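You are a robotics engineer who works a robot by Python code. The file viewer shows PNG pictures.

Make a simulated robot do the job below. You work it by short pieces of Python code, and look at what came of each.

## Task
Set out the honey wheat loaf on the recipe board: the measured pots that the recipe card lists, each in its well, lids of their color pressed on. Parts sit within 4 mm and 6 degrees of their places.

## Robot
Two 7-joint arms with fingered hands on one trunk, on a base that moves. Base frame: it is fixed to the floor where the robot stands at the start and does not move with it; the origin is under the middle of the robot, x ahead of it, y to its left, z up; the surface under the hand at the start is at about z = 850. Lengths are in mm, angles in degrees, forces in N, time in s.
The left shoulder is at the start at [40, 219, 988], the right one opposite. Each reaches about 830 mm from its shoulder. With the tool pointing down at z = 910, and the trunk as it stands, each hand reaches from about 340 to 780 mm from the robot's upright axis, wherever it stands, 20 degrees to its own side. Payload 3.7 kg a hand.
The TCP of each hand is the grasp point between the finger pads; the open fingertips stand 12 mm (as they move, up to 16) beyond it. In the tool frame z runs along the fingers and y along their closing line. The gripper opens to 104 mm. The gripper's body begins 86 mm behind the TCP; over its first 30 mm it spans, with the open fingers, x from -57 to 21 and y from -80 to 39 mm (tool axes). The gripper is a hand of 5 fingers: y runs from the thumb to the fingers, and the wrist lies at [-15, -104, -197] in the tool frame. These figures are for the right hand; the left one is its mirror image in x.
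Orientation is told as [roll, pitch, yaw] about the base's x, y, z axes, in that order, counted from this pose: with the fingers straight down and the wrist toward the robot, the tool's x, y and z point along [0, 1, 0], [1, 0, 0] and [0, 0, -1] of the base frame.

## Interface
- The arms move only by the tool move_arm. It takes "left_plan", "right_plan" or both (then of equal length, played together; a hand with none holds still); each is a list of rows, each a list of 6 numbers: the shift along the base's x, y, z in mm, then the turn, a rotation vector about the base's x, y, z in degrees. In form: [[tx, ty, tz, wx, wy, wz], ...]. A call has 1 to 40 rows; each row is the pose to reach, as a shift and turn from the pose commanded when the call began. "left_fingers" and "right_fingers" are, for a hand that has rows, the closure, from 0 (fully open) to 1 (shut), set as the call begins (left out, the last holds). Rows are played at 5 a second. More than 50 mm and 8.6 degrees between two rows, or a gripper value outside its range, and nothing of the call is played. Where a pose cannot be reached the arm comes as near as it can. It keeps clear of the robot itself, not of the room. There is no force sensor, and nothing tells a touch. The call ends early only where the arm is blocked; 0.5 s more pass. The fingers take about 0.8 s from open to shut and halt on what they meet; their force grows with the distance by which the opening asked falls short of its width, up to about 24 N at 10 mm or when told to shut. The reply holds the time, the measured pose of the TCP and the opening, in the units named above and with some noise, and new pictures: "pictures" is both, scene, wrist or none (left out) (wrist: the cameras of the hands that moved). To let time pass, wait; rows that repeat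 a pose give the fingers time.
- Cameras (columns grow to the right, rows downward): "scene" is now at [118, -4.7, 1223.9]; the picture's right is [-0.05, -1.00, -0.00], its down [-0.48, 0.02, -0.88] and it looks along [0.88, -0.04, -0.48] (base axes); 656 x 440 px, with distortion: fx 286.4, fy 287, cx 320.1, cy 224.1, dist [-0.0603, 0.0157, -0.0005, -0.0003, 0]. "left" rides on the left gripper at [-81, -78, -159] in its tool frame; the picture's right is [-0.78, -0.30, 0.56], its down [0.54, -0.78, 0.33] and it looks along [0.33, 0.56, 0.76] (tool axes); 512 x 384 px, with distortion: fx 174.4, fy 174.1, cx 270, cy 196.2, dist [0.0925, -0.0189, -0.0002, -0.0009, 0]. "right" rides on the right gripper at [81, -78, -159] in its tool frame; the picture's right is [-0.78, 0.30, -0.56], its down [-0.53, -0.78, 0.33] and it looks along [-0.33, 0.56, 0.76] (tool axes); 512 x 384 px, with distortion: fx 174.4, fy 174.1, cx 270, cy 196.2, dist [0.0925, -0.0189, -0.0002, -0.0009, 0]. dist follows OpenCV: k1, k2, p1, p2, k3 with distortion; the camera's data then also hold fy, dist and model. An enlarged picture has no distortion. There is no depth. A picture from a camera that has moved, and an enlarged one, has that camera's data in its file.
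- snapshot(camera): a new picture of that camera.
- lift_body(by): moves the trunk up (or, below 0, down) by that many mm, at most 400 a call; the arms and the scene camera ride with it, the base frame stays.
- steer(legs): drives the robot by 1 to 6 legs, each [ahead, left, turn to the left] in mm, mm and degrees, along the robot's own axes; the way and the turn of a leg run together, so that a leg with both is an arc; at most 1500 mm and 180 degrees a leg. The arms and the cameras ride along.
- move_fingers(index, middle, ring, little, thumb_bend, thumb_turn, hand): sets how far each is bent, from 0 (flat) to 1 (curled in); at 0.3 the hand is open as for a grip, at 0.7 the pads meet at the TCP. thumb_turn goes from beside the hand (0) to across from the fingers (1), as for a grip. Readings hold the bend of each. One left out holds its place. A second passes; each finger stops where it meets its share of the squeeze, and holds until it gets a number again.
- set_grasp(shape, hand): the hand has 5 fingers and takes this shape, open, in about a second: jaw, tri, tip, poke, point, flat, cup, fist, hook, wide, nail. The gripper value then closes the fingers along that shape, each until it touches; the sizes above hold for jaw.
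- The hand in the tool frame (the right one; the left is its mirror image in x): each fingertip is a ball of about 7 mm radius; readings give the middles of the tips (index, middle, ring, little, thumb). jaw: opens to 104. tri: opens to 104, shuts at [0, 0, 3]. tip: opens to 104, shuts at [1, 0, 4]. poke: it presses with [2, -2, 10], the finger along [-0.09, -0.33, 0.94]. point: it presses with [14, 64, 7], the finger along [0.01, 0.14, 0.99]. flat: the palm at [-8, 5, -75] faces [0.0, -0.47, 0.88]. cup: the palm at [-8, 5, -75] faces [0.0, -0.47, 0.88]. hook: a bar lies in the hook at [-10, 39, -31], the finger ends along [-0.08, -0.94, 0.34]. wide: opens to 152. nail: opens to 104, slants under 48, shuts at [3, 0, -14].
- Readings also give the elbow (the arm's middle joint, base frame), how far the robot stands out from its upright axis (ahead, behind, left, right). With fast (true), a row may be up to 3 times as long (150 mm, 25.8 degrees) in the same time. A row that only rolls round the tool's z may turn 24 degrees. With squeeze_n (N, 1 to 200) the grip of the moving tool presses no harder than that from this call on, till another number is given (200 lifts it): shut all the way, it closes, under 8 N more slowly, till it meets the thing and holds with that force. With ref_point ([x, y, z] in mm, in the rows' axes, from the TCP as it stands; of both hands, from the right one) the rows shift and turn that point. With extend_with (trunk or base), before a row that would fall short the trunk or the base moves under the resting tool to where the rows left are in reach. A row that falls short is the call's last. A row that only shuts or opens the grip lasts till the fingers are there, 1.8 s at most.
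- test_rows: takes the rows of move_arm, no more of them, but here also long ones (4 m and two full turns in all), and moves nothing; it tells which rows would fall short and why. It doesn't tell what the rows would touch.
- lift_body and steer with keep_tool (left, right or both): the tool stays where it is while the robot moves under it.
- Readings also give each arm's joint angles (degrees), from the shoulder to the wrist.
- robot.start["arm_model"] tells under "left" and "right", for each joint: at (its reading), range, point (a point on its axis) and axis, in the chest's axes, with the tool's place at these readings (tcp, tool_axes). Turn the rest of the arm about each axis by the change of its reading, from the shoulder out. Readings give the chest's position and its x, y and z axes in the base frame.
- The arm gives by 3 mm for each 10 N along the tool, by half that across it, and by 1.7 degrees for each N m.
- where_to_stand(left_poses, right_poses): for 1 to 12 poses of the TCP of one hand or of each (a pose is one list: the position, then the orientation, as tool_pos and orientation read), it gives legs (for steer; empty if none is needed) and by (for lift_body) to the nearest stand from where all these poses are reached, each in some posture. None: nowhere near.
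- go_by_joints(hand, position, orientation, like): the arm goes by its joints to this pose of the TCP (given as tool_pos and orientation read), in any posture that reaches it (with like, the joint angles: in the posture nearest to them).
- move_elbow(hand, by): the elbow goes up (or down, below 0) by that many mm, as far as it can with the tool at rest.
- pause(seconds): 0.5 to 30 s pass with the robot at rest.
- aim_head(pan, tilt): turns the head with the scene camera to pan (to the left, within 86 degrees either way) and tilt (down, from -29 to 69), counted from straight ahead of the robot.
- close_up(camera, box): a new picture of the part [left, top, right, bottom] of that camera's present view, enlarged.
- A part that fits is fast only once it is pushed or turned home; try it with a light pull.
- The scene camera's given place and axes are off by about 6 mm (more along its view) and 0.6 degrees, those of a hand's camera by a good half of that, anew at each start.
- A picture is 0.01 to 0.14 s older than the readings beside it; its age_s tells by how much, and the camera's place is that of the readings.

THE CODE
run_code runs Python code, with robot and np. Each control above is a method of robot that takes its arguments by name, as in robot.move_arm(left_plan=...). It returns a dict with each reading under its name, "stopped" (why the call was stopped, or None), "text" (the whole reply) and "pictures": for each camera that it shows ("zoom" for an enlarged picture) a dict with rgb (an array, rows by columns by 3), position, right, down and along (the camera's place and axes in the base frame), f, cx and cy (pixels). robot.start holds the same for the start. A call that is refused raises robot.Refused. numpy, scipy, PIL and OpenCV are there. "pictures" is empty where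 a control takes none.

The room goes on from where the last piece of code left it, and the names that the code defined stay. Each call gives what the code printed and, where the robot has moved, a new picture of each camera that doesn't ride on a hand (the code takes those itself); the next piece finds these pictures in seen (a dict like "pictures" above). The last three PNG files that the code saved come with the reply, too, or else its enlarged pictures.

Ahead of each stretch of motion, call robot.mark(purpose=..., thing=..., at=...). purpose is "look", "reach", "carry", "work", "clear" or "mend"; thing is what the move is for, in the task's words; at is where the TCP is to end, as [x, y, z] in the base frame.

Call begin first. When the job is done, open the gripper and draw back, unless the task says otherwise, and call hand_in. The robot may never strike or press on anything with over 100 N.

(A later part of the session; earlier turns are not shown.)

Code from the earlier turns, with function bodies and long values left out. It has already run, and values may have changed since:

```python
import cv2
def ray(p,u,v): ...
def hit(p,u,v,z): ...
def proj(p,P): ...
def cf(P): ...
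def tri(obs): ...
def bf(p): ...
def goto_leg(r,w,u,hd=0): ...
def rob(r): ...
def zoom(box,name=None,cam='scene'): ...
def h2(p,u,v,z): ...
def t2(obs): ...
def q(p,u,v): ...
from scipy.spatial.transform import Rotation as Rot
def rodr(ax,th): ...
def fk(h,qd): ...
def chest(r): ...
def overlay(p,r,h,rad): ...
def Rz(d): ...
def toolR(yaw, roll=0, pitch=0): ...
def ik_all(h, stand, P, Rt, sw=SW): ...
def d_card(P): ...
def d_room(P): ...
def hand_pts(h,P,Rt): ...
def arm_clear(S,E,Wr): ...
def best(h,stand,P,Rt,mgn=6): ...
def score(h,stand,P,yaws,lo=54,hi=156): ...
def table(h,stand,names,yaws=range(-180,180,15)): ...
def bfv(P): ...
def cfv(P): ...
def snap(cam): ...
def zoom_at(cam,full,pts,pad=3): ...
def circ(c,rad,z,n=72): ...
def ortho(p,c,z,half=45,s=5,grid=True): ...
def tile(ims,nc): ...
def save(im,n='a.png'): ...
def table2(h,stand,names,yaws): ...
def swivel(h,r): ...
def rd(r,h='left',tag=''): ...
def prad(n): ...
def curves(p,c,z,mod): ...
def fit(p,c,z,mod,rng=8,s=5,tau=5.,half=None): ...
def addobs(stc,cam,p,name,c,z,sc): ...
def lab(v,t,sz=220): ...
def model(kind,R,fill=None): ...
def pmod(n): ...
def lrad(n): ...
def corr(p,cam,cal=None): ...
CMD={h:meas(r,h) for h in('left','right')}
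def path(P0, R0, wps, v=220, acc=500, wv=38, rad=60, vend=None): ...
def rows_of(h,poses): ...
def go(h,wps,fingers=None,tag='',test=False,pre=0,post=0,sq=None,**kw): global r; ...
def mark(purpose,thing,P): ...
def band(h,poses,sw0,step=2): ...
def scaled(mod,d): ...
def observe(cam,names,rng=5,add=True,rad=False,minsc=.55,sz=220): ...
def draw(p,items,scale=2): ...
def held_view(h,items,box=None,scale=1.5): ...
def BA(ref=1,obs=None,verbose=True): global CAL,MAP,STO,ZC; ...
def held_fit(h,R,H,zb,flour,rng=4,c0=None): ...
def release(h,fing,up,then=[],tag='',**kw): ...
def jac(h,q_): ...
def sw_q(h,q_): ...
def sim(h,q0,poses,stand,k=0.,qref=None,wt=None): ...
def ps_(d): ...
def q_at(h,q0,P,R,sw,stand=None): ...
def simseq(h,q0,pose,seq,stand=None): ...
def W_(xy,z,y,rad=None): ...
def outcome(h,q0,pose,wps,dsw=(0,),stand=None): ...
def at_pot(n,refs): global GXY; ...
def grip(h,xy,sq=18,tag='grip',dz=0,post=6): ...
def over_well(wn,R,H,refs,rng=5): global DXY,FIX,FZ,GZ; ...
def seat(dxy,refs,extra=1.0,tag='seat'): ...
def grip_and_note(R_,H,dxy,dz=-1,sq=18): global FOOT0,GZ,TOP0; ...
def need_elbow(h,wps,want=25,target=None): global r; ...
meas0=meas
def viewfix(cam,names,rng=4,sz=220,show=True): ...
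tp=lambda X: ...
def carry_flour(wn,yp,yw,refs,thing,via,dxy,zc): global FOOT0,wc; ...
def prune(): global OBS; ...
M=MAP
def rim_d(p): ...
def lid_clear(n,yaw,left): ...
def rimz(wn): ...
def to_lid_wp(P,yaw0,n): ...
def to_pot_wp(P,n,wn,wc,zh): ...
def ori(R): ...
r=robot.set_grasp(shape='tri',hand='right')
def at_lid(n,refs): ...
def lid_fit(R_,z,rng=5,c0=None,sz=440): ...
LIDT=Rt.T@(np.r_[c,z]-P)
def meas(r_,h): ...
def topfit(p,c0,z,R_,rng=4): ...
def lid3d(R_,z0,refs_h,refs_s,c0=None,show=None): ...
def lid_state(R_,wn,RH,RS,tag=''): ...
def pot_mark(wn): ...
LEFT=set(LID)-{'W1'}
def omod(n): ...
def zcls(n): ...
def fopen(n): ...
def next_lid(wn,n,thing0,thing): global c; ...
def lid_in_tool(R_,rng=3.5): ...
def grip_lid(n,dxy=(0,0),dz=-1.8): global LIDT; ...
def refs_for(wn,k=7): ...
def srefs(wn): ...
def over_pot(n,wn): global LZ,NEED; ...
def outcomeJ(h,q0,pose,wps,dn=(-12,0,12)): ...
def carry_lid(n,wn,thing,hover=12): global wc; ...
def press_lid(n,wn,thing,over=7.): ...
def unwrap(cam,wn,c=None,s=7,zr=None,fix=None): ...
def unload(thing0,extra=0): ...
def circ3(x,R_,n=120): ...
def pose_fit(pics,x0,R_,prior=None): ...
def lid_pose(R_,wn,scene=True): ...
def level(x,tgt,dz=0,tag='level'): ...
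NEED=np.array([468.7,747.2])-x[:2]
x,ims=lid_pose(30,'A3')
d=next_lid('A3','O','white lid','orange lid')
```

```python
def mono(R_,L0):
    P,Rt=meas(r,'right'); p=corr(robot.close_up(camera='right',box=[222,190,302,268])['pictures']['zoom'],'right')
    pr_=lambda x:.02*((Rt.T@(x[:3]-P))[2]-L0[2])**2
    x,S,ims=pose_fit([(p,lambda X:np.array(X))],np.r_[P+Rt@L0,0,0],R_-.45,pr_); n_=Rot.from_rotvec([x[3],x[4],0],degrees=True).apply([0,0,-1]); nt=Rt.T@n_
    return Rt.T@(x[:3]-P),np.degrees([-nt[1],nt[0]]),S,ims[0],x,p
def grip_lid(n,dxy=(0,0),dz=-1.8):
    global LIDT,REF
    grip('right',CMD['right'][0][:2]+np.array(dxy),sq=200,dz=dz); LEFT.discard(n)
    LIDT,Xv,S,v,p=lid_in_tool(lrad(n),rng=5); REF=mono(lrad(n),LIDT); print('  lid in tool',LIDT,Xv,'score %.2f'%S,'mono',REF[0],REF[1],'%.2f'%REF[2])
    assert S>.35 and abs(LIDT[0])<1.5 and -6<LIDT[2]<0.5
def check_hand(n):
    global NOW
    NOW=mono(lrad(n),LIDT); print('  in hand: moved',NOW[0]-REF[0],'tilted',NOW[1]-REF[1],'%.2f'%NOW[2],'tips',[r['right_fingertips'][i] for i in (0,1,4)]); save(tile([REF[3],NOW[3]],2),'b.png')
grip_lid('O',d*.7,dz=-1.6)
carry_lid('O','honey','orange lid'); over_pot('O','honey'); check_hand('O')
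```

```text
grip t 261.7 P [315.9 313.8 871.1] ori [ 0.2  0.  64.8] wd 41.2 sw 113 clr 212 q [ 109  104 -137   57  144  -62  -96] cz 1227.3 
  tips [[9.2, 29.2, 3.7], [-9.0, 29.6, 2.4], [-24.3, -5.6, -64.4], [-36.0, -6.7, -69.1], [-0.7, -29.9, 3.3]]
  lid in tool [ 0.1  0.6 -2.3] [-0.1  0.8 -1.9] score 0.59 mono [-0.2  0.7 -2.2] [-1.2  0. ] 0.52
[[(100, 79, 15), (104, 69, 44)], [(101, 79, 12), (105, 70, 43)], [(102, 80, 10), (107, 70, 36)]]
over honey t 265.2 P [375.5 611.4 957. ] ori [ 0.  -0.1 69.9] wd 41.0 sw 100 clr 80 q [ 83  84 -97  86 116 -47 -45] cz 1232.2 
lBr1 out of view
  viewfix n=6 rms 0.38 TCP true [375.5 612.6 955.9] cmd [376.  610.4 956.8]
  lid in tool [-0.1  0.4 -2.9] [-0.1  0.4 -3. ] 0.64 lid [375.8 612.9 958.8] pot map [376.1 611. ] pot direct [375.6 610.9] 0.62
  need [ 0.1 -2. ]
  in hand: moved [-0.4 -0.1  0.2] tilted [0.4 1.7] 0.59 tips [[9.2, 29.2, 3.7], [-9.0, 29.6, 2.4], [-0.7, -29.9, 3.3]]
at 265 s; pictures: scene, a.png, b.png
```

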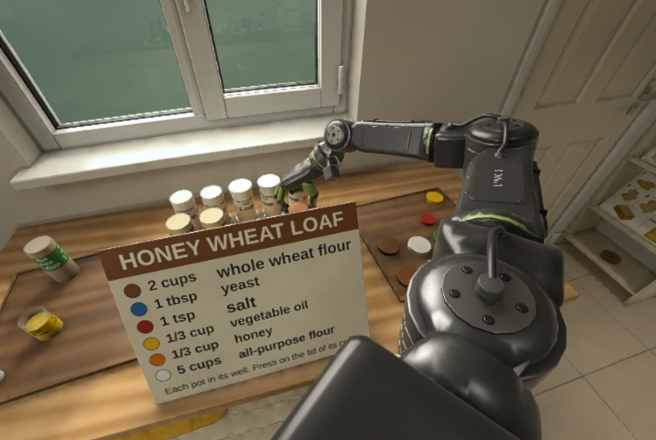

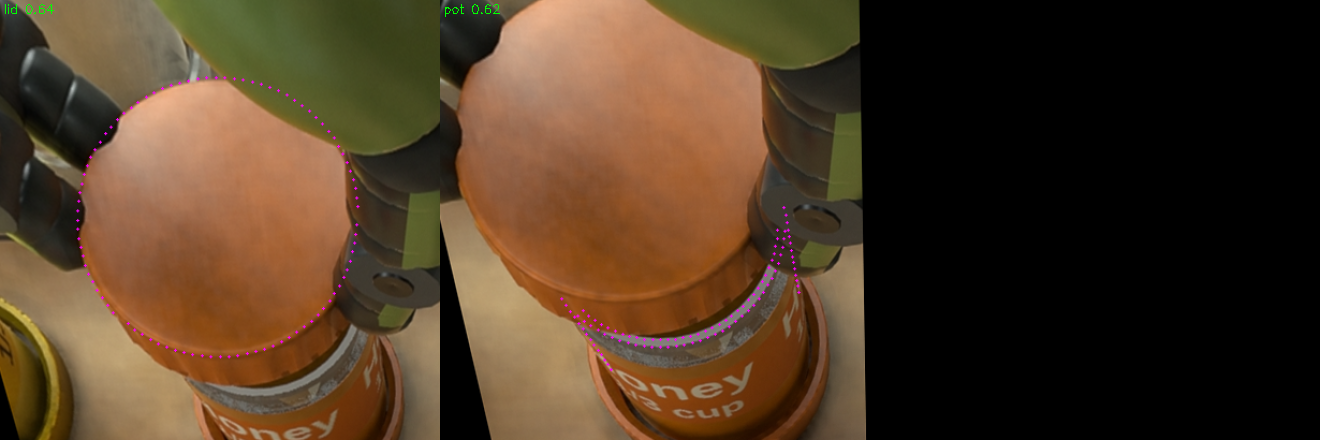

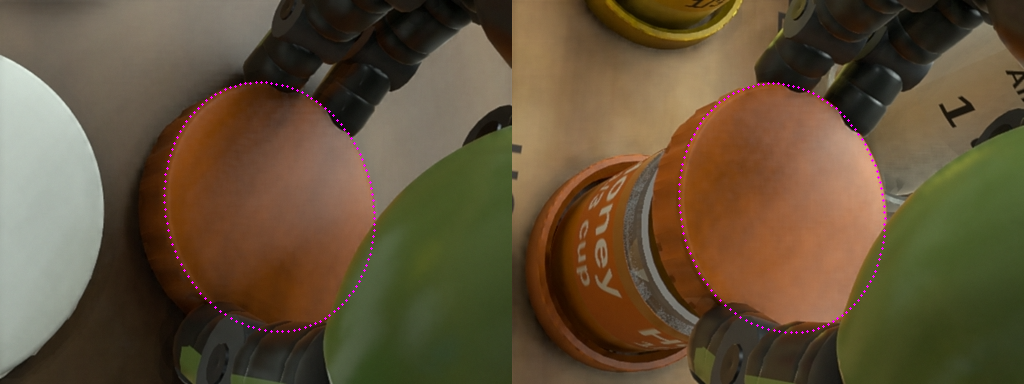

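```python
x,ims=lid_pose(26.5,'honey'); save(tile(ims,2),'b.png')
assert np.linalg.norm(x[:2]-(M['qhoney']-NEED))<1.5
press_lid('O','honey','orange lid',over=6.5); check_hand('O')
```

```text
lBr1 out of view
  lid pose [375.1 612.1 960.2   2.2   2.5] score 0.48 in tool [ 0.3 -0.6 -4.4] tilt in tool [-1.3  3.1  0. ]
press honey t 266.9 P [375.9 609.5 934.6] ori [-0.3 -0.2 69.9] wd 40.4 sw 103 clr 72 q [ 80  83 -97  84 119 -43 -48] cz 1232.2 
  viewfix n=6 rms 0.44 TCP true [376.3 611.7 933. ] cmd [376.1 608.4 928.3]
  lid [376.7 612.2 936.3] over seat -0.5 off pot [0.6 1.2] in tool [-0.2  0.6 -3.2] give 4.8 tips [9.2, 28.2, 3.8] [-9.0, 29.2, 2.6] [0.2, -31.1, 2.7]
  in hand: moved [-0.7  0.4 -0.2] tilted [ 1.8 -0.7] 0.59 tips [[9.2, 28.2, 3.8], [-9.0, 29.2, 2.6], [0.2, -31.1, 2.7]]
at 267 s; pictures: scene, a.png, b.png
```

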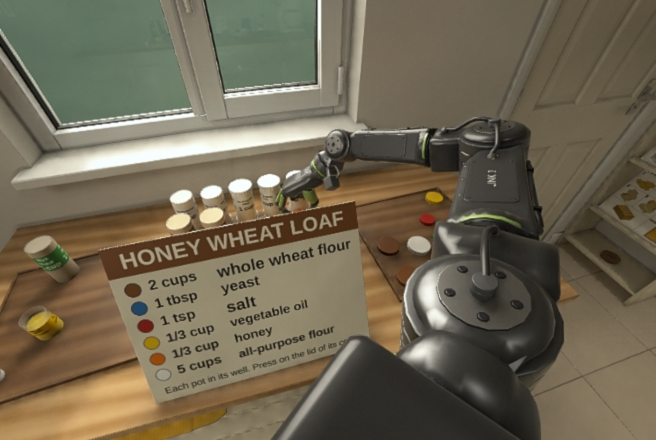

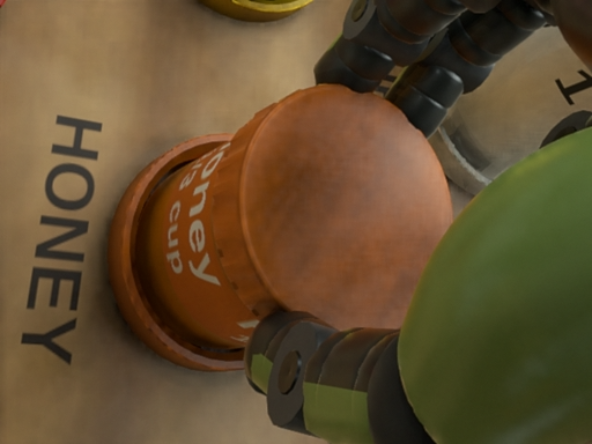

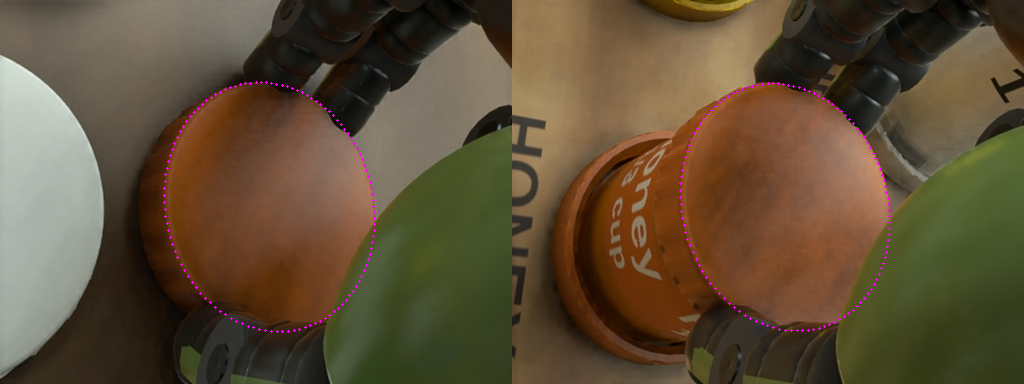

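```python
def pull_test(thing,give,dxy=(0,0),lift=4):
    box=[205,185,300,268]; a_=robot.close_up(camera='right',box=box)['pictures']['zoom']['rgb']; P0,R0=CMD['right']; z0=meas0(r,'right')[0][2]
    mark('work',thing,P0+[0,0,give+lift]); go('right',[(P0+[*dxy,give+lift],R0)],v=25,acc=100,post=1,tag='pull')
    b_=robot.close_up(camera='right',box=box)['pictures']['zoom']['rgb']; save(cv2.resize(tile([a_,b_],2),None,fx=1.4,fy=1.4,interpolation=cv2.INTER_CUBIC),'a.png'); save(cv2.resize(cv2.absdiff(a_,b_)*3,None,fx=1.4,fy=1.4),'b.png')
pull_test('orange lid',5,(0,1.3))
```

```text
pull t 267.8 P [377.4 609.2 937. ] ori [ 0.1  0.2 69.9] wd 40.1 sw 102 clr 74 q [ 80  83 -97  84 118 -44 -47] cz 1231.7
at 268 s; pictures: scene, a.png, b.png
```

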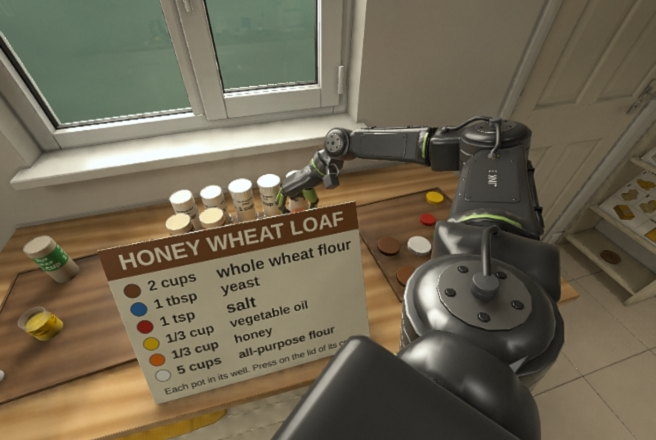

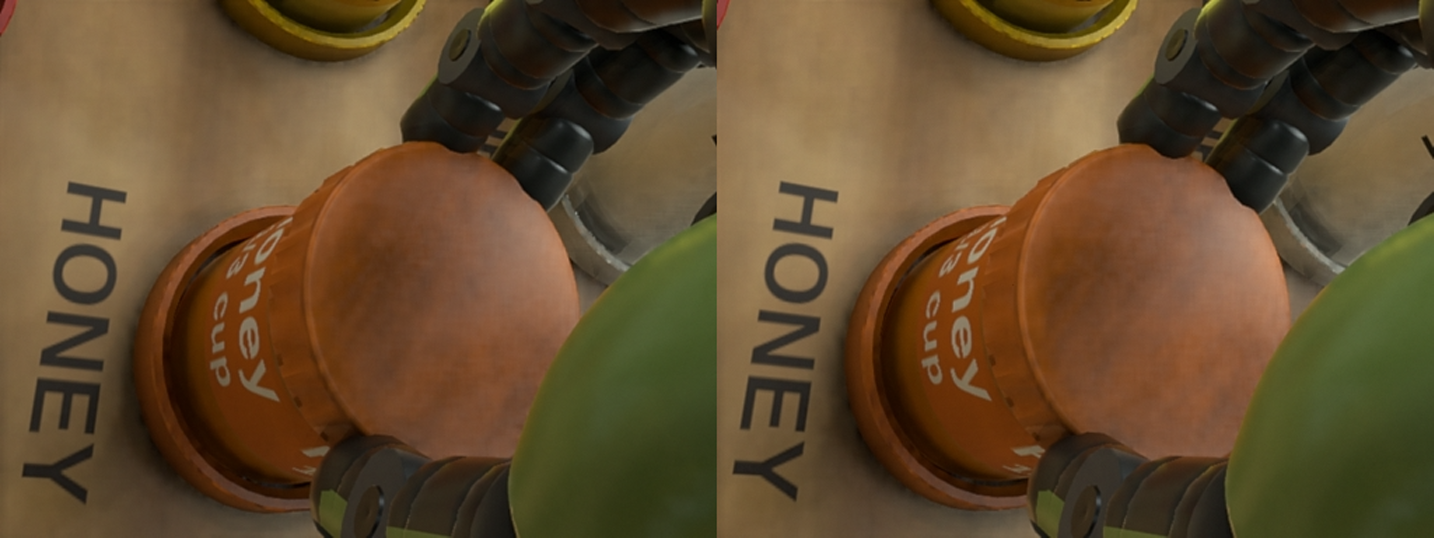

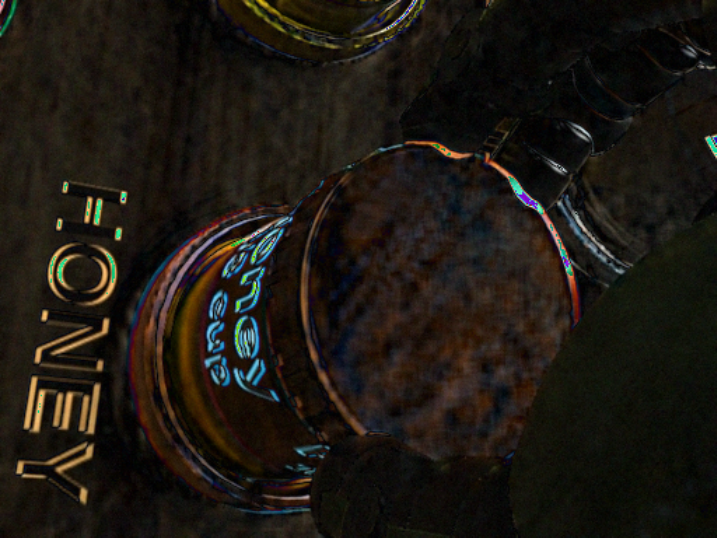

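```python
pull_test('orange lid',0,(-.5,0),lift=4)
```

```text
pull t 268.5 P [376.5 609.9 941.3] ori [ 0.1  0.2 69.9] wd 40.0 sw 102 clr 76 q [ 80  83 -97  84 117 -45 -47] cz 1231.8
at 269 s; pictures: scene, a.png, b.png
```

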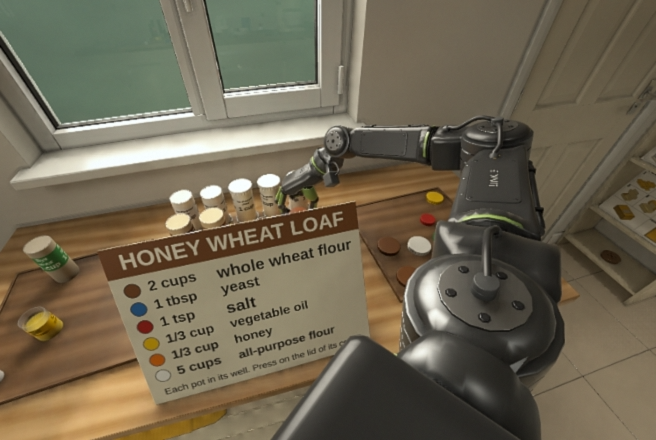

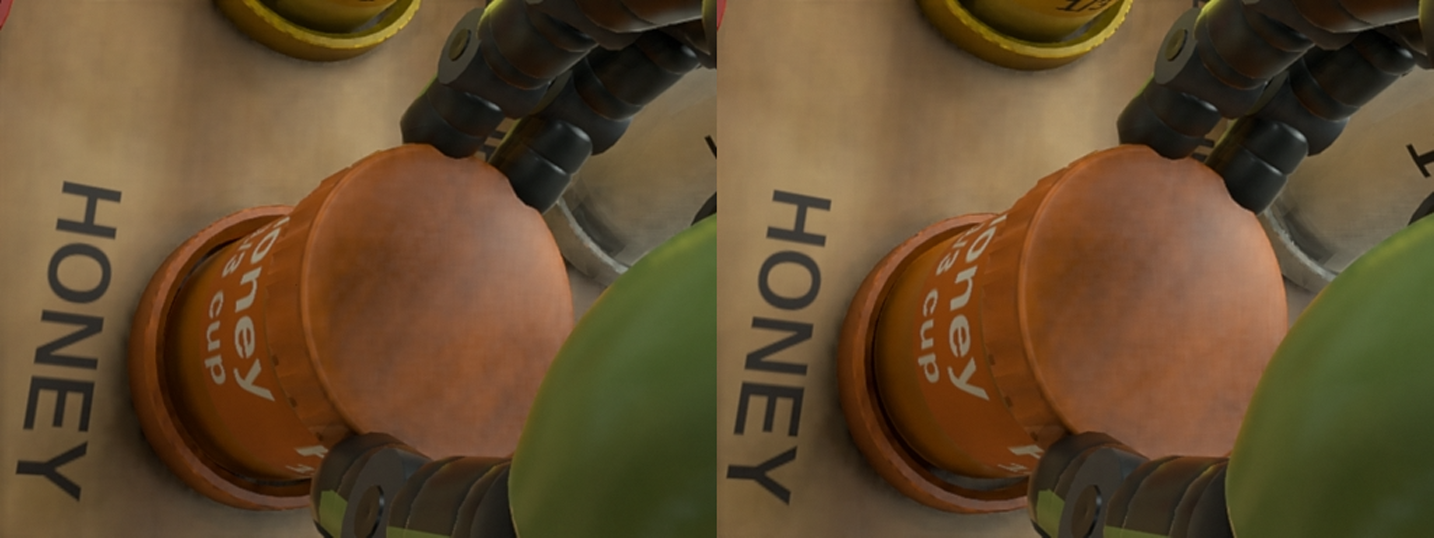

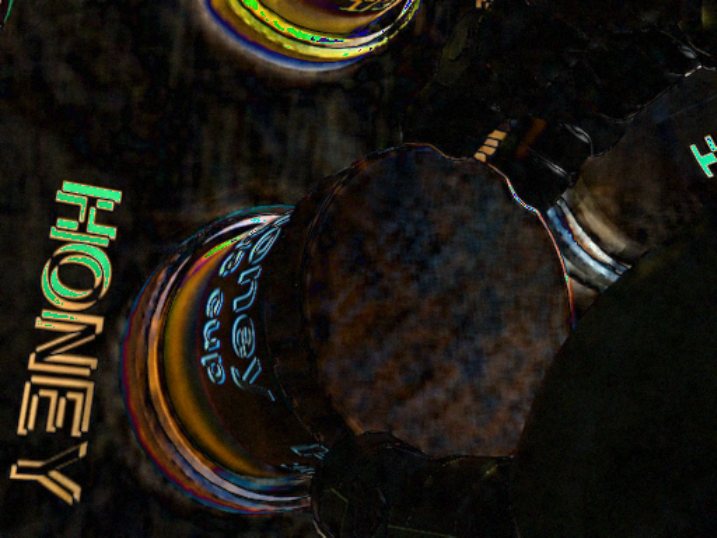

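```python
P0,R0=CMD['right']; mark('clear','orange lid',P0+[0,0,60])
go('right',[(P0+[0,0,-6.5],R0)],v=25,acc=100,tag='set')
d=next_lid('honey','W4','orange lid','white lid')
```

```text
set t 269.2 P [376.2 611.6 936.1] ori [ 0.1  0.1 69.9] wd 39.6 sw 102 clr 74 q [ 80  83 -97  84 118 -44 -47] cz 1231.8 
[[(118, 74, 20)], [(102, 76, 17)], [(83, 77, 11)]]
open t 270.7 P [376.1 611.9 935.6] ori [ 0.   0.  69.9] wd 65.2 sw 102 clr 73 q [ 80  83 -97  84 118 -44 -47] cz 1231.8 
at W4 t 274.7 P [248.5 313.2 870.7] ori [ 0.   0.1 29.9] wd 68.8 sw 102 clr 237 q [ 100  129 -121   92  109  -37  -44] cz 1229.0 
lW5 out of view
lBl out of view
  viewfix n=3 rms 0.16 TCP true [249.2 313.4 871.2] cmd [248.4 312.7 871. ]
  lid - tcp [-0.7 -0.4] tool [-0.  -0.8] lid-map [0.1 0.2] score ok
at 275 s; pictures: scene, a.png
```

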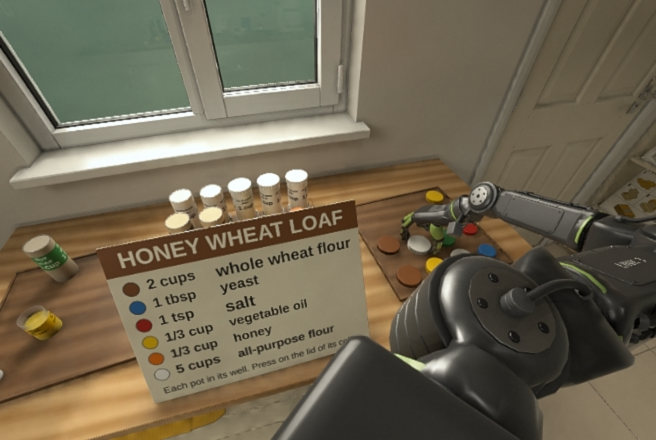

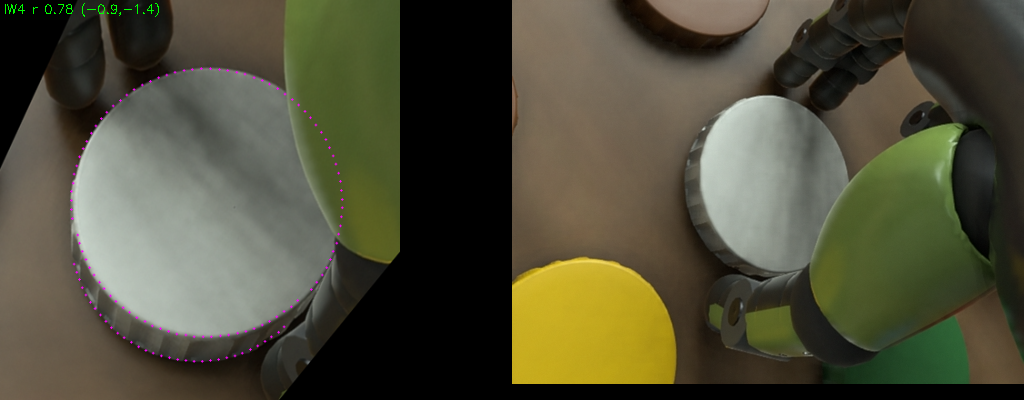

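```python
grip_lid('W4',d*.6,dz=-1.4)
carry_lid('W4','A2','white lid'); over_pot('W4','A2'); check_hand('W4'); x,ims=lid_pose(30,'A2'); save(tile(ims,2),'c.png')
```

```text
grip t 277.2 P [248.  312.6 870.6] ori [ 0.   0.1 29.9] wd 48.0 sw 103 clr 237 q [ 101  129 -122   92  109  -36  -45] cz 1229.0 
  tips [[9.7, 32.8, 3.9], [-7.8, 33.6, 3.6], [-25.3, -4.7, -65.0], [-36.8, -5.6, -70.1], [0.2, -33.9, 3.2]]
  lid in tool [-0.4  0.3 -3.6] [-0.1  0.1 -4.1] score 0.67 mono [-0.4  1.1 -3.2] [ 1.3 -0.9] 0.66
[[(76, -5, 19), (77, -18, 51)], [(85, 19, 17), (87, 6, 56)], [(93, 40, 15), (95, 27, 53)]]
high [[(70, 18, 19)], [(80, 42, 17)], [(88, 63, 15)]]
high over A2 t 281.8 P [ 468.3  823.9 1085.1] ori [-0.1  0.  24.8] wd 47.4 sw 80 clr 46 q [ 89  47 -78  68  65 -69  34] cz 1234.4 
  predicted [(83, 14, 47), (85, 2, 55)]
elbow +47 t 283.0 P [ 467.9  823.8 1084.6] ori [ 0.   0.  24.8] wd 47.4 sw 97 clr 89 q [ 103   47 -102   68   77  -59   38] cz 1231.8 
  predicted [(101, 60, 43), (102, 47, 42)]
over A2 t 284.7 P [ 468.   822.1 1011.6] ori [ 0.   0.  24.8] wd 47.4 sw 102 clr 62 q [  96   47 -106   68   74  -51   42] cz 1229.4 
qoil out of view
qyeast out of view
cA5 out of view
choney out of view
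  viewfix n=5 rms 0.30 TCP true [ 468.4  824.2 1010.8] cmd [ 467.9  823.  1012.2]
  lid in tool [-0.4  0.4 -3.7] [-0.1  0.2 -4.2] 0.68 lid [ 469.   824.  1014.4] pot map [468.4 822.8] pot direct [467.9 823.3] 0.60
  scene lid [ 469.3  822.9 1014.3] 0.72
  need [-0.8 -1. ]
  in hand: moved [-0.6 -0.3 -0.2] tilted [ 0.9 -0.3] 0.68 tips [[9.1, 33.2, 3.2], [-9.2, 34.6, 3.7], [0.2, -33.6, 2.3]]
qoil out of view
qyeast out of view
cA5 out of view
choney out of view
  lid pose [ 469.4  823.6 1014.5   -0.     1.2] score 0.72 in tool [-1.   0.6 -3.7] tilt in tool [1.1 0.5 0. ]
at 285 s; pictures: scene, a.png, b.png, c.png
```

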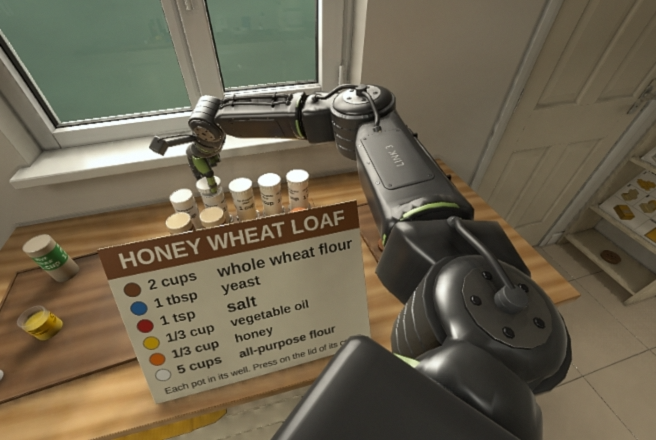

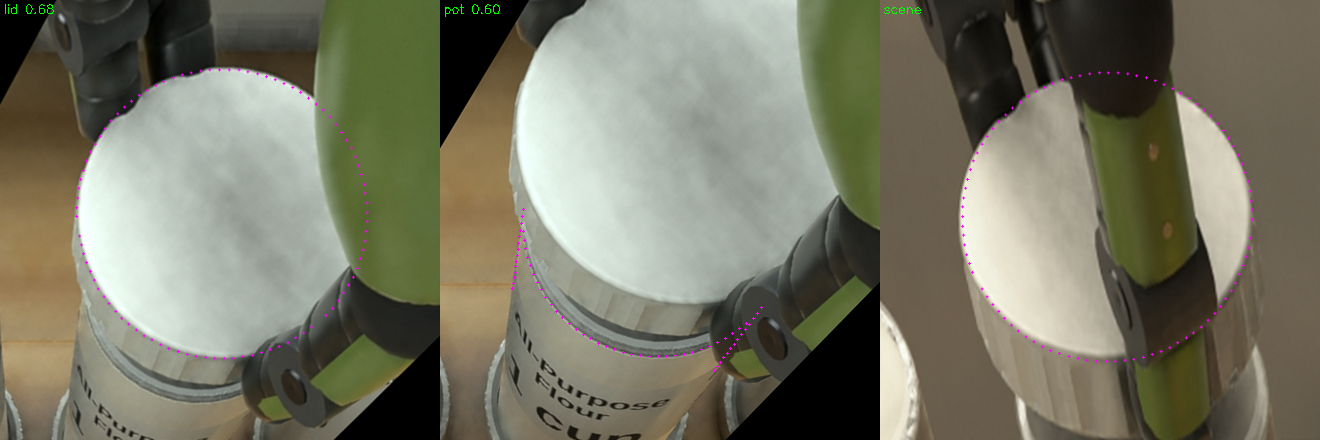

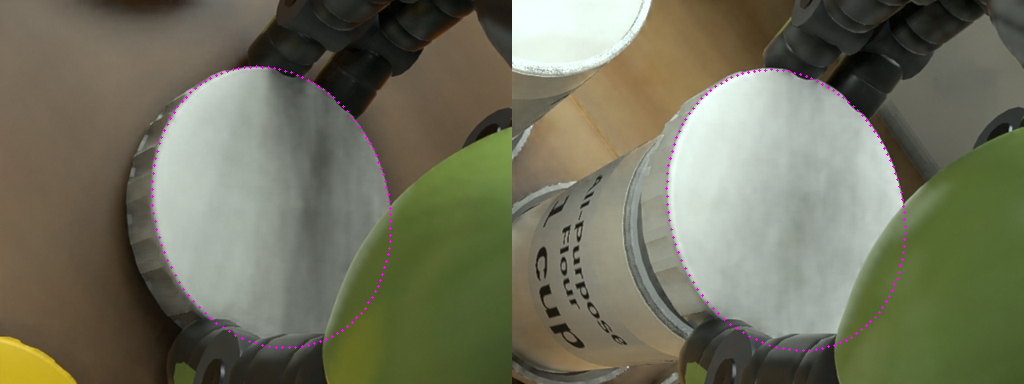

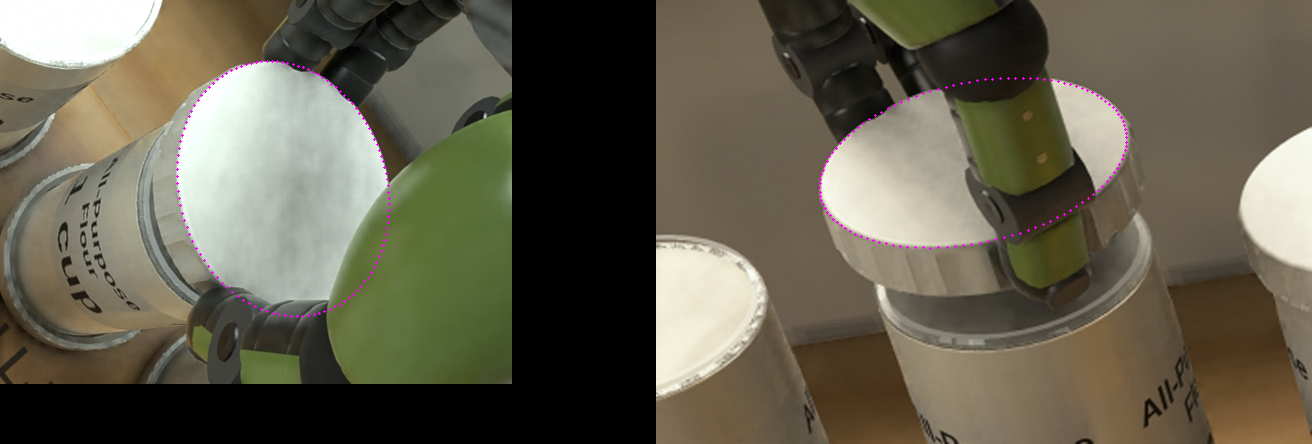

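```python
NEED=np.array([-1.0,-.7])
press_lid('W4','A2','white lid',over=7)
save(tile([unwrap('scene',n) for n in ('A2','A3','A5')],3),'b.png')
```

```text
press A2 t 286.4 P [466.3 823.1 989.3] ori [-0.1 -0.5 24.9] wd 47.4 sw 102 clr 52 q [  94   47 -106   68   72  -49   44] cz 1229.9 
qoil out of view
qyeast out of view
cA5 out of view
choney out of view
  viewfix n=5 rms 0.31 TCP true [467.3 824.3 988.3] cmd [466.9 822.3 984.1]
  lid [467.5 823.1 994.3] over seat 1.0 off pot [-0.9  0.3] in tool [-1.2 -0.3 -5.9] give 4.2 tips [9.0, 31.2, 3.8] [-8.2, 32.5, 4.5] [-0.7, -34.9, 3.3]
qoil out of view
qyeast out of view
cA5 out of view
choney out of view
  stereo [467.9 823.  993.6] gap 0.3
at 286 s; pictures: scene, a.png, b.png
```

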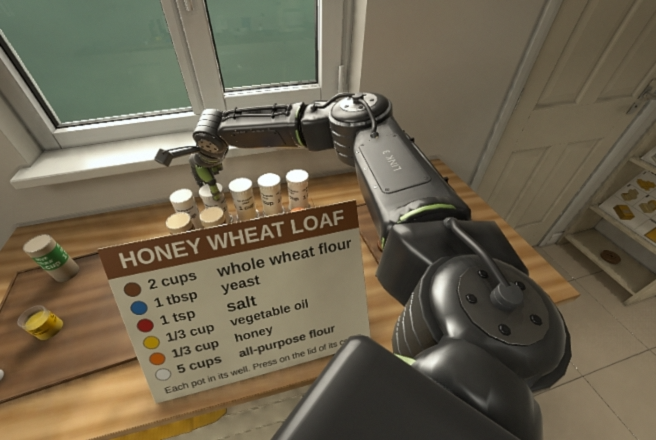

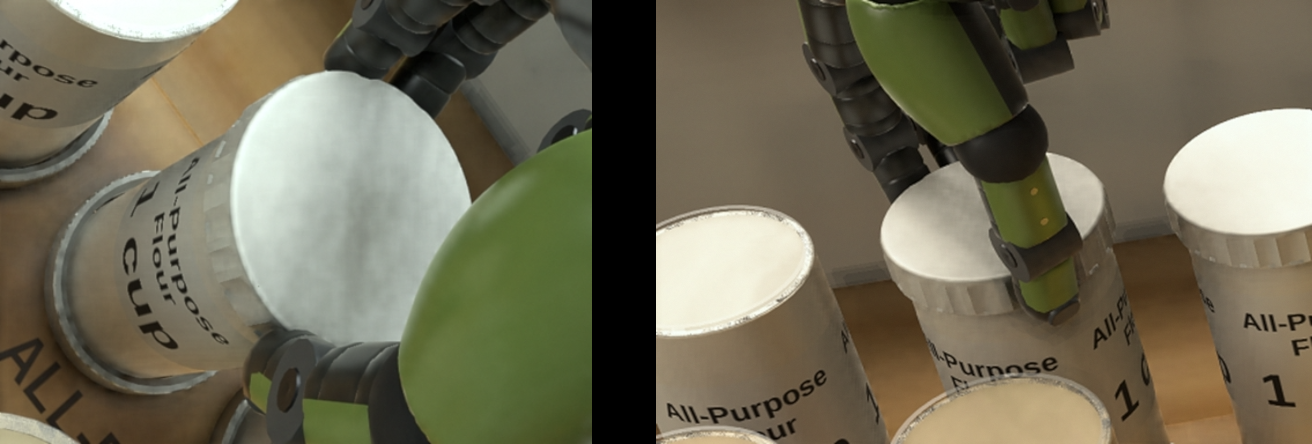

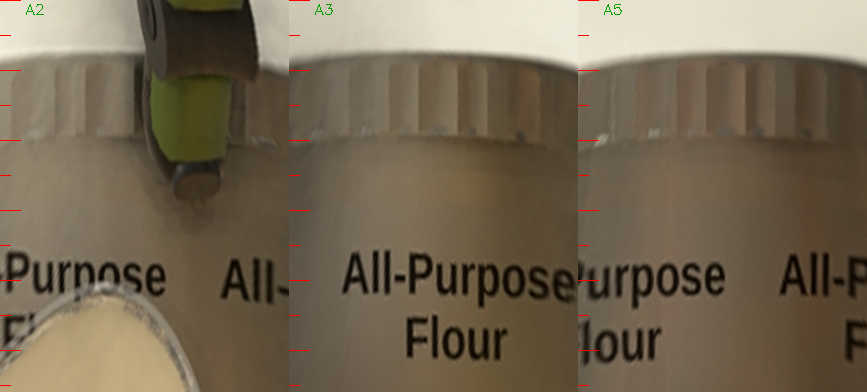

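```python
u0=unwrap('scene','A2'); pull_test('white lid',5.5,(0,.8),lift=5); u1=unwrap('scene','A2'); save(tile([u0,u1],2),'b.png')
```

```text
pull t 287.4 P [466.2 822.8 995.2] ori [ 0.  -0.2 25.1] wd 47.4 sw 102 clr 53 q [  94   47 -105   69   72  -50   43] cz 1229.0
at 287 s; pictures: scene, a.png, b.png
```

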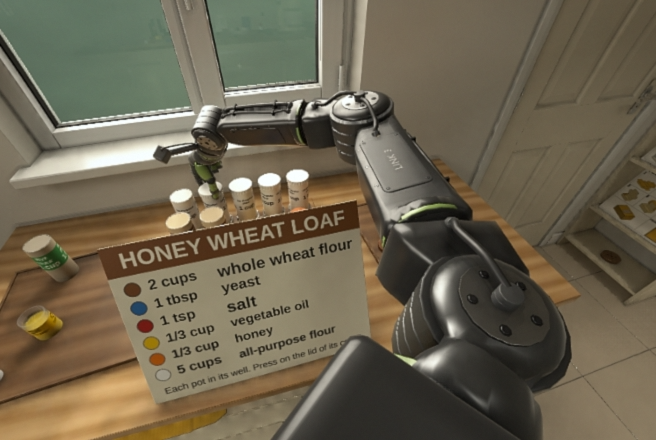

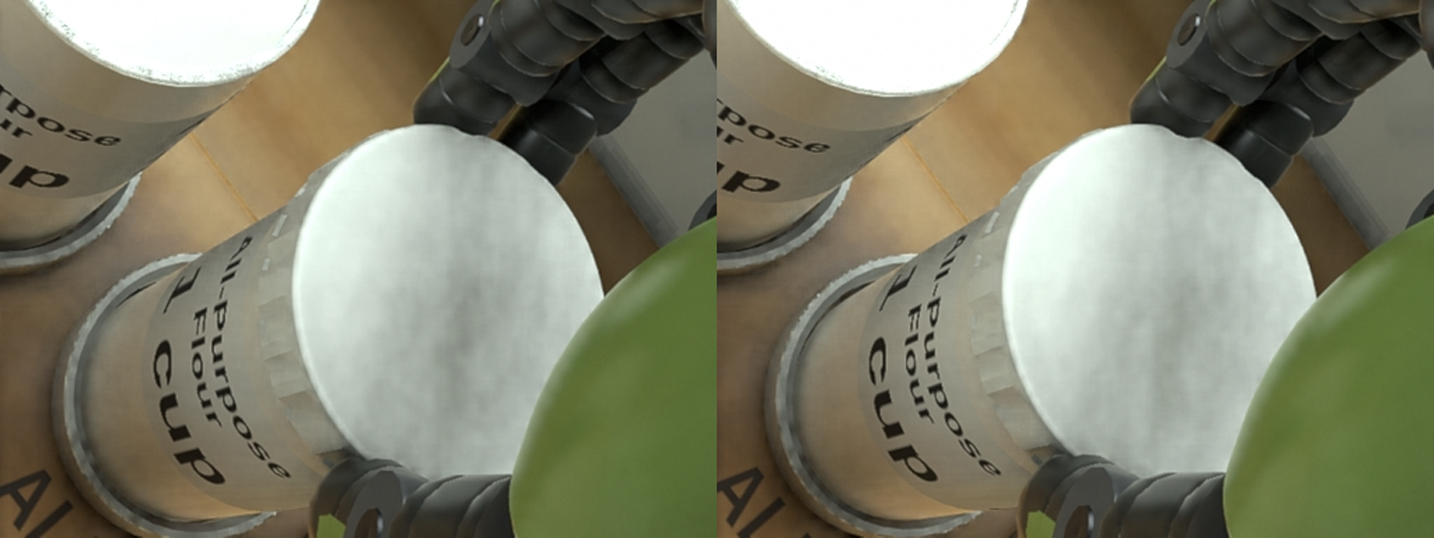

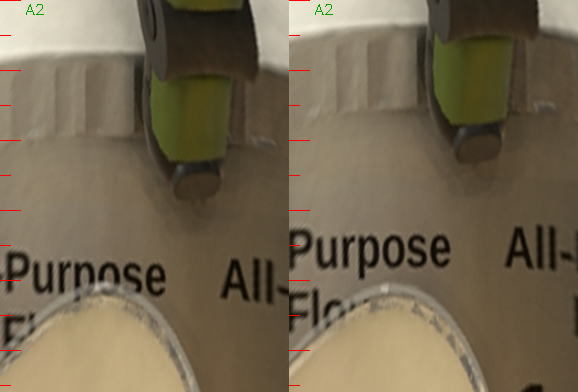

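```python
P0,R0=CMD['right']; mark('clear','white lid',P0+[0,0,60])
go('right',[(P0+[0,0,-5.2],R0)],v=25,acc=100,tag='set')
d=next_lid('A2','Br1','white lid','brown lid')
```

```text
set t 288.0 P [466.7 822.9 988.5] ori [ 0.  -0.2 25.1] wd 47.4 sw 102 clr 50 q [  94   47 -105   68   72  -49   44] cz 1229.0 
[[(101, 45, 20)], [(95, 55, 18)], [(89, 65, 16)]]
open t 289.5 P [466.5 823.1 988.2] ori [ 0.  -0.1 25.1] wd 73.3 sw 102 clr 51 q [  94   47 -105   68   72  -49   43] cz 1229.0 
at Br1 t 294.5 P [269.  392.7 870.9] ori [ 0.2  0.  15.2] wd 69.7 sw 95 clr 136 q [ 108  128 -127  108   64  -36   13] cz 1230.4 
lY2 out of view
lW5 out of view
lR2 out of view
lBl out of view
  viewfix: none
  lid - tcp [ 0.3 -0.8] tool [-0.9  0.1] lid-map [-1.1 -1.3] score ok
at 295 s; pictures: scene, a.png
```

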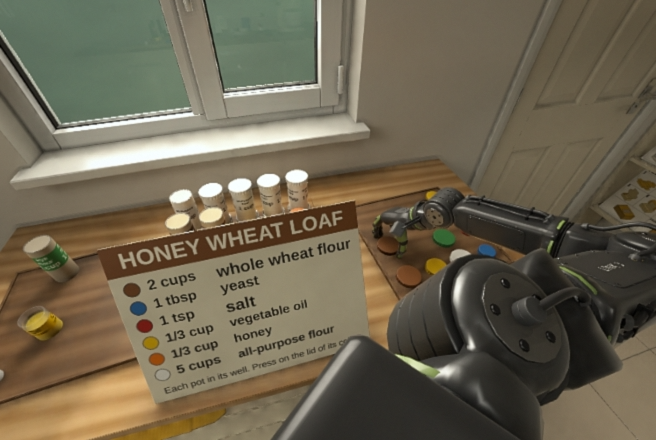

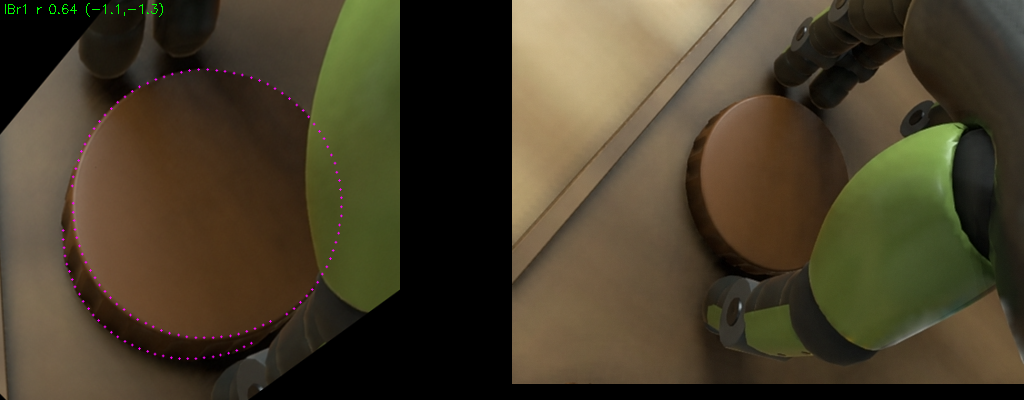

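```python
grip_lid('Br1',d*.6,dz=-1.4)
carry_lid('Br1','B2','brown lid'); over_pot('Br1','B2'); check_hand('Br1'); x,ims=lid_pose(30,'B2'); save(tile(ims,2),'c.png')
```

```text
grip t 296.3 P [269.3 393.5 870.7] ori [ 0.2  0.  15.2] wd 48.0 sw 95 clr 136 q [ 108  127 -127  107   64  -36   13] cz 1230.4 
  tips [[8.1, 33.1, 4.0], [-9.5, 32.7, 4.0], [-25.8, -6.8, -63.0], [-36.5, -7.7, -67.9], [0.5, -34.1, 3.3]]
  lid in tool [-0.3 -0.6 -3.4] [-0.1 -0.8 -3.8] score 0.52 mono [-0.5 -0.5 -3.3] [-0.  -0.7] 0.48
[[(94, 57, 21), (96, 41, 49)], [(99, 68, 18), (101, 51, 41)], [(104, 77, 15), (105, 58, 33)]]
over B2 t 301.2 P [ 374.6  821.4 1012.4] ori [ 0.1  0.  34.8] wd 47.1 sw 99 clr 69 q [  98   57 -105   94   66  -54   49] cz 1230.2 
qsalt out of view
choney out of view
  viewfix n=4 rms 0.28 TCP true [ 374.3  822.5 1012.4] cmd [ 374.9  821.8 1012.4]
  lid in tool [-0.3 -0.4 -3.3] [-0.1 -0.6 -3.6] 0.55 lid [ 374.1  822.  1015.7] pot map [374.6 821.2] pot direct [372.9 821.8] 0.67
  scene lid [ 373.6  821.  1015.8] 0.57
  need [ 0.5 -0.8]
  in hand: moved [-0.2 -0.2 -0. ] tilted [ 0.1 -0.2] 0.51 tips [[9.7, 31.7, 4.6], [-9.0, 33.3, 3.8], [-0.9, -33.5, 2.8]]
qsalt out of view
choney out of view
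  lid pose [ 374.8  821.2 1014.8    0.7   -0.5] score 0.54 in tool [-1.3 -0.3 -2.5] tilt in tool [-0.8  0.3 -0. ]
at 301 s; pictures: scene, a.png, b.png, c.png
```

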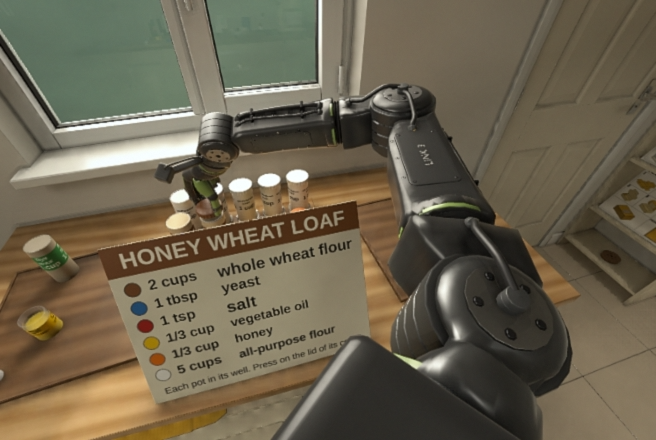

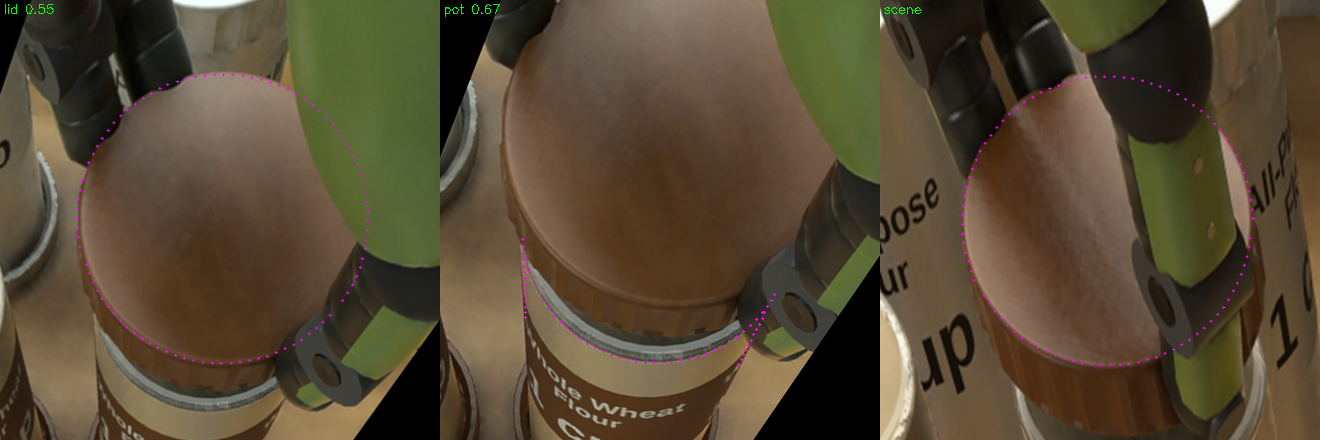

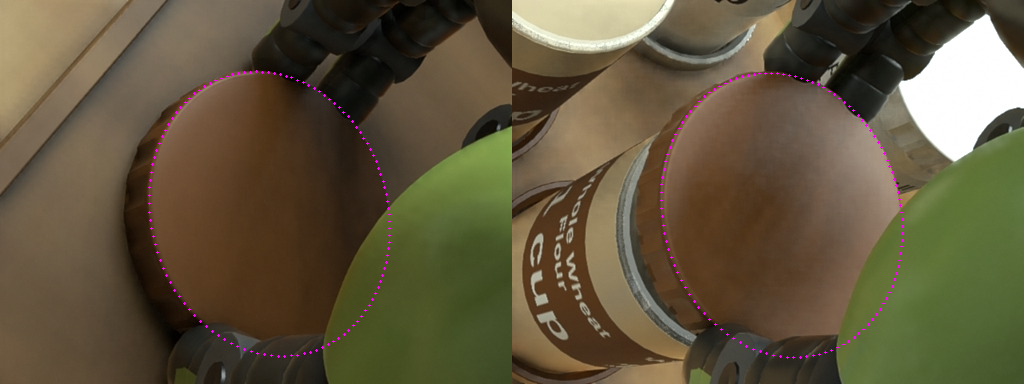

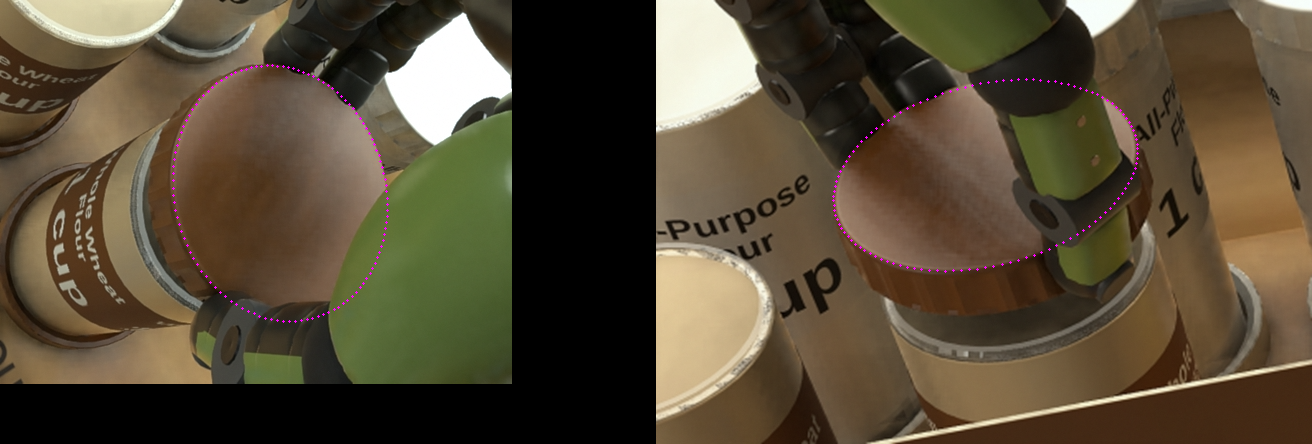

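```python
NEED=np.array([-.2,-.2]); press_lid('Br1','B2','brown lid',over=7.5)
```

```text
press B2 t 302.9 P [376.8 824.2 987.8] ori [ 0.1 -1.  34.8] wd 46.9 sw 101 clr 55 q [  96   56 -107   93   63  -50   52] cz 1231.7 
qsalt out of view
choney out of view
  viewfix n=4 rms 0.28 TCP true [376.3 824.7 987.6] cmd [374.7 821.6 982.5]
  lid [377.  824.5 991.6] over seat -1.7 off pot [2.4 3.3] in tool [-0.5  0.6 -4. ] give 5.1 tips [9.7, 31.7, 4.6] [-8.8, 31.9, 2.8] [-1.4, -34.7, 3.0]
qsalt out of view
choney out of view
  stereo [375.1 824.3 994. ] gap 0.5
at 303 s; pictures: scene, a.png
```

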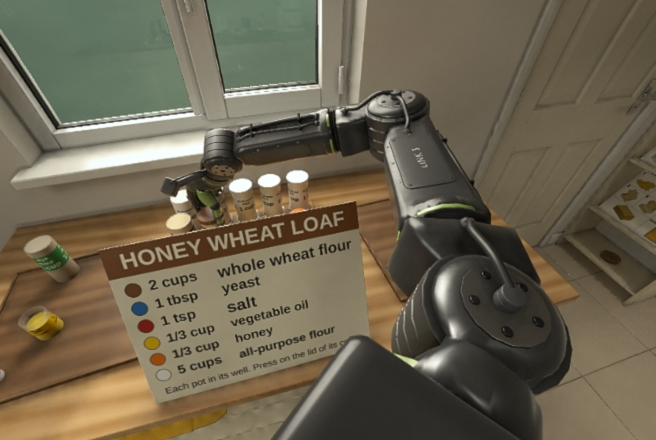

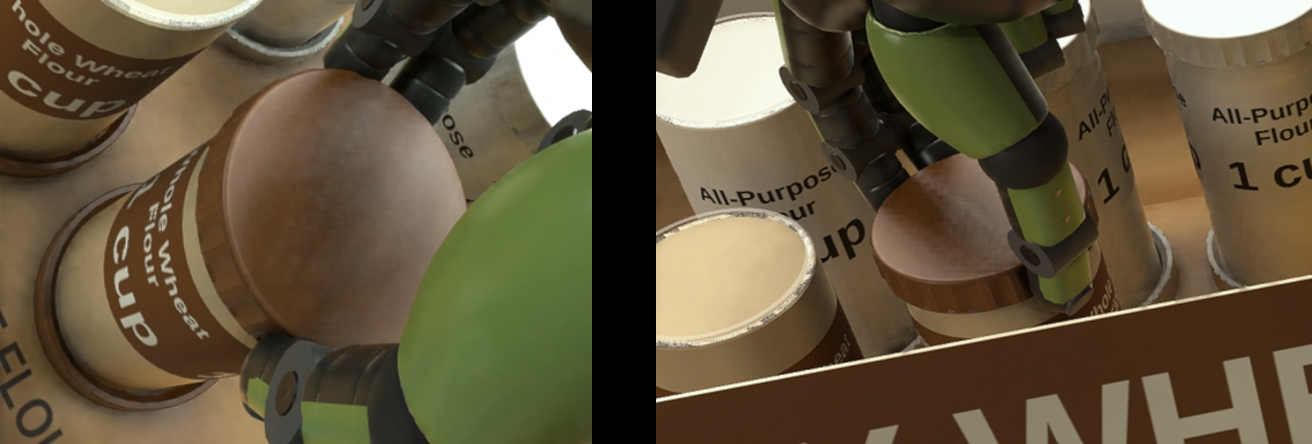

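```python
x,ims=lid_pose(30,'B2'); print(x)
```

```text
qsalt out of view
  lid pose [374.9 824.4 994.9  -1.1   2.2] score 0.59 in tool [ 0.5 -1.  -7.4] tilt in tool [2.4 0.4 0. ]
[374.9 824.4 994.9  -1.1   2.2]
at 303 s; pictures: 1800_zoom.png, 1801_zoom.png, 1803_zoom.png
```

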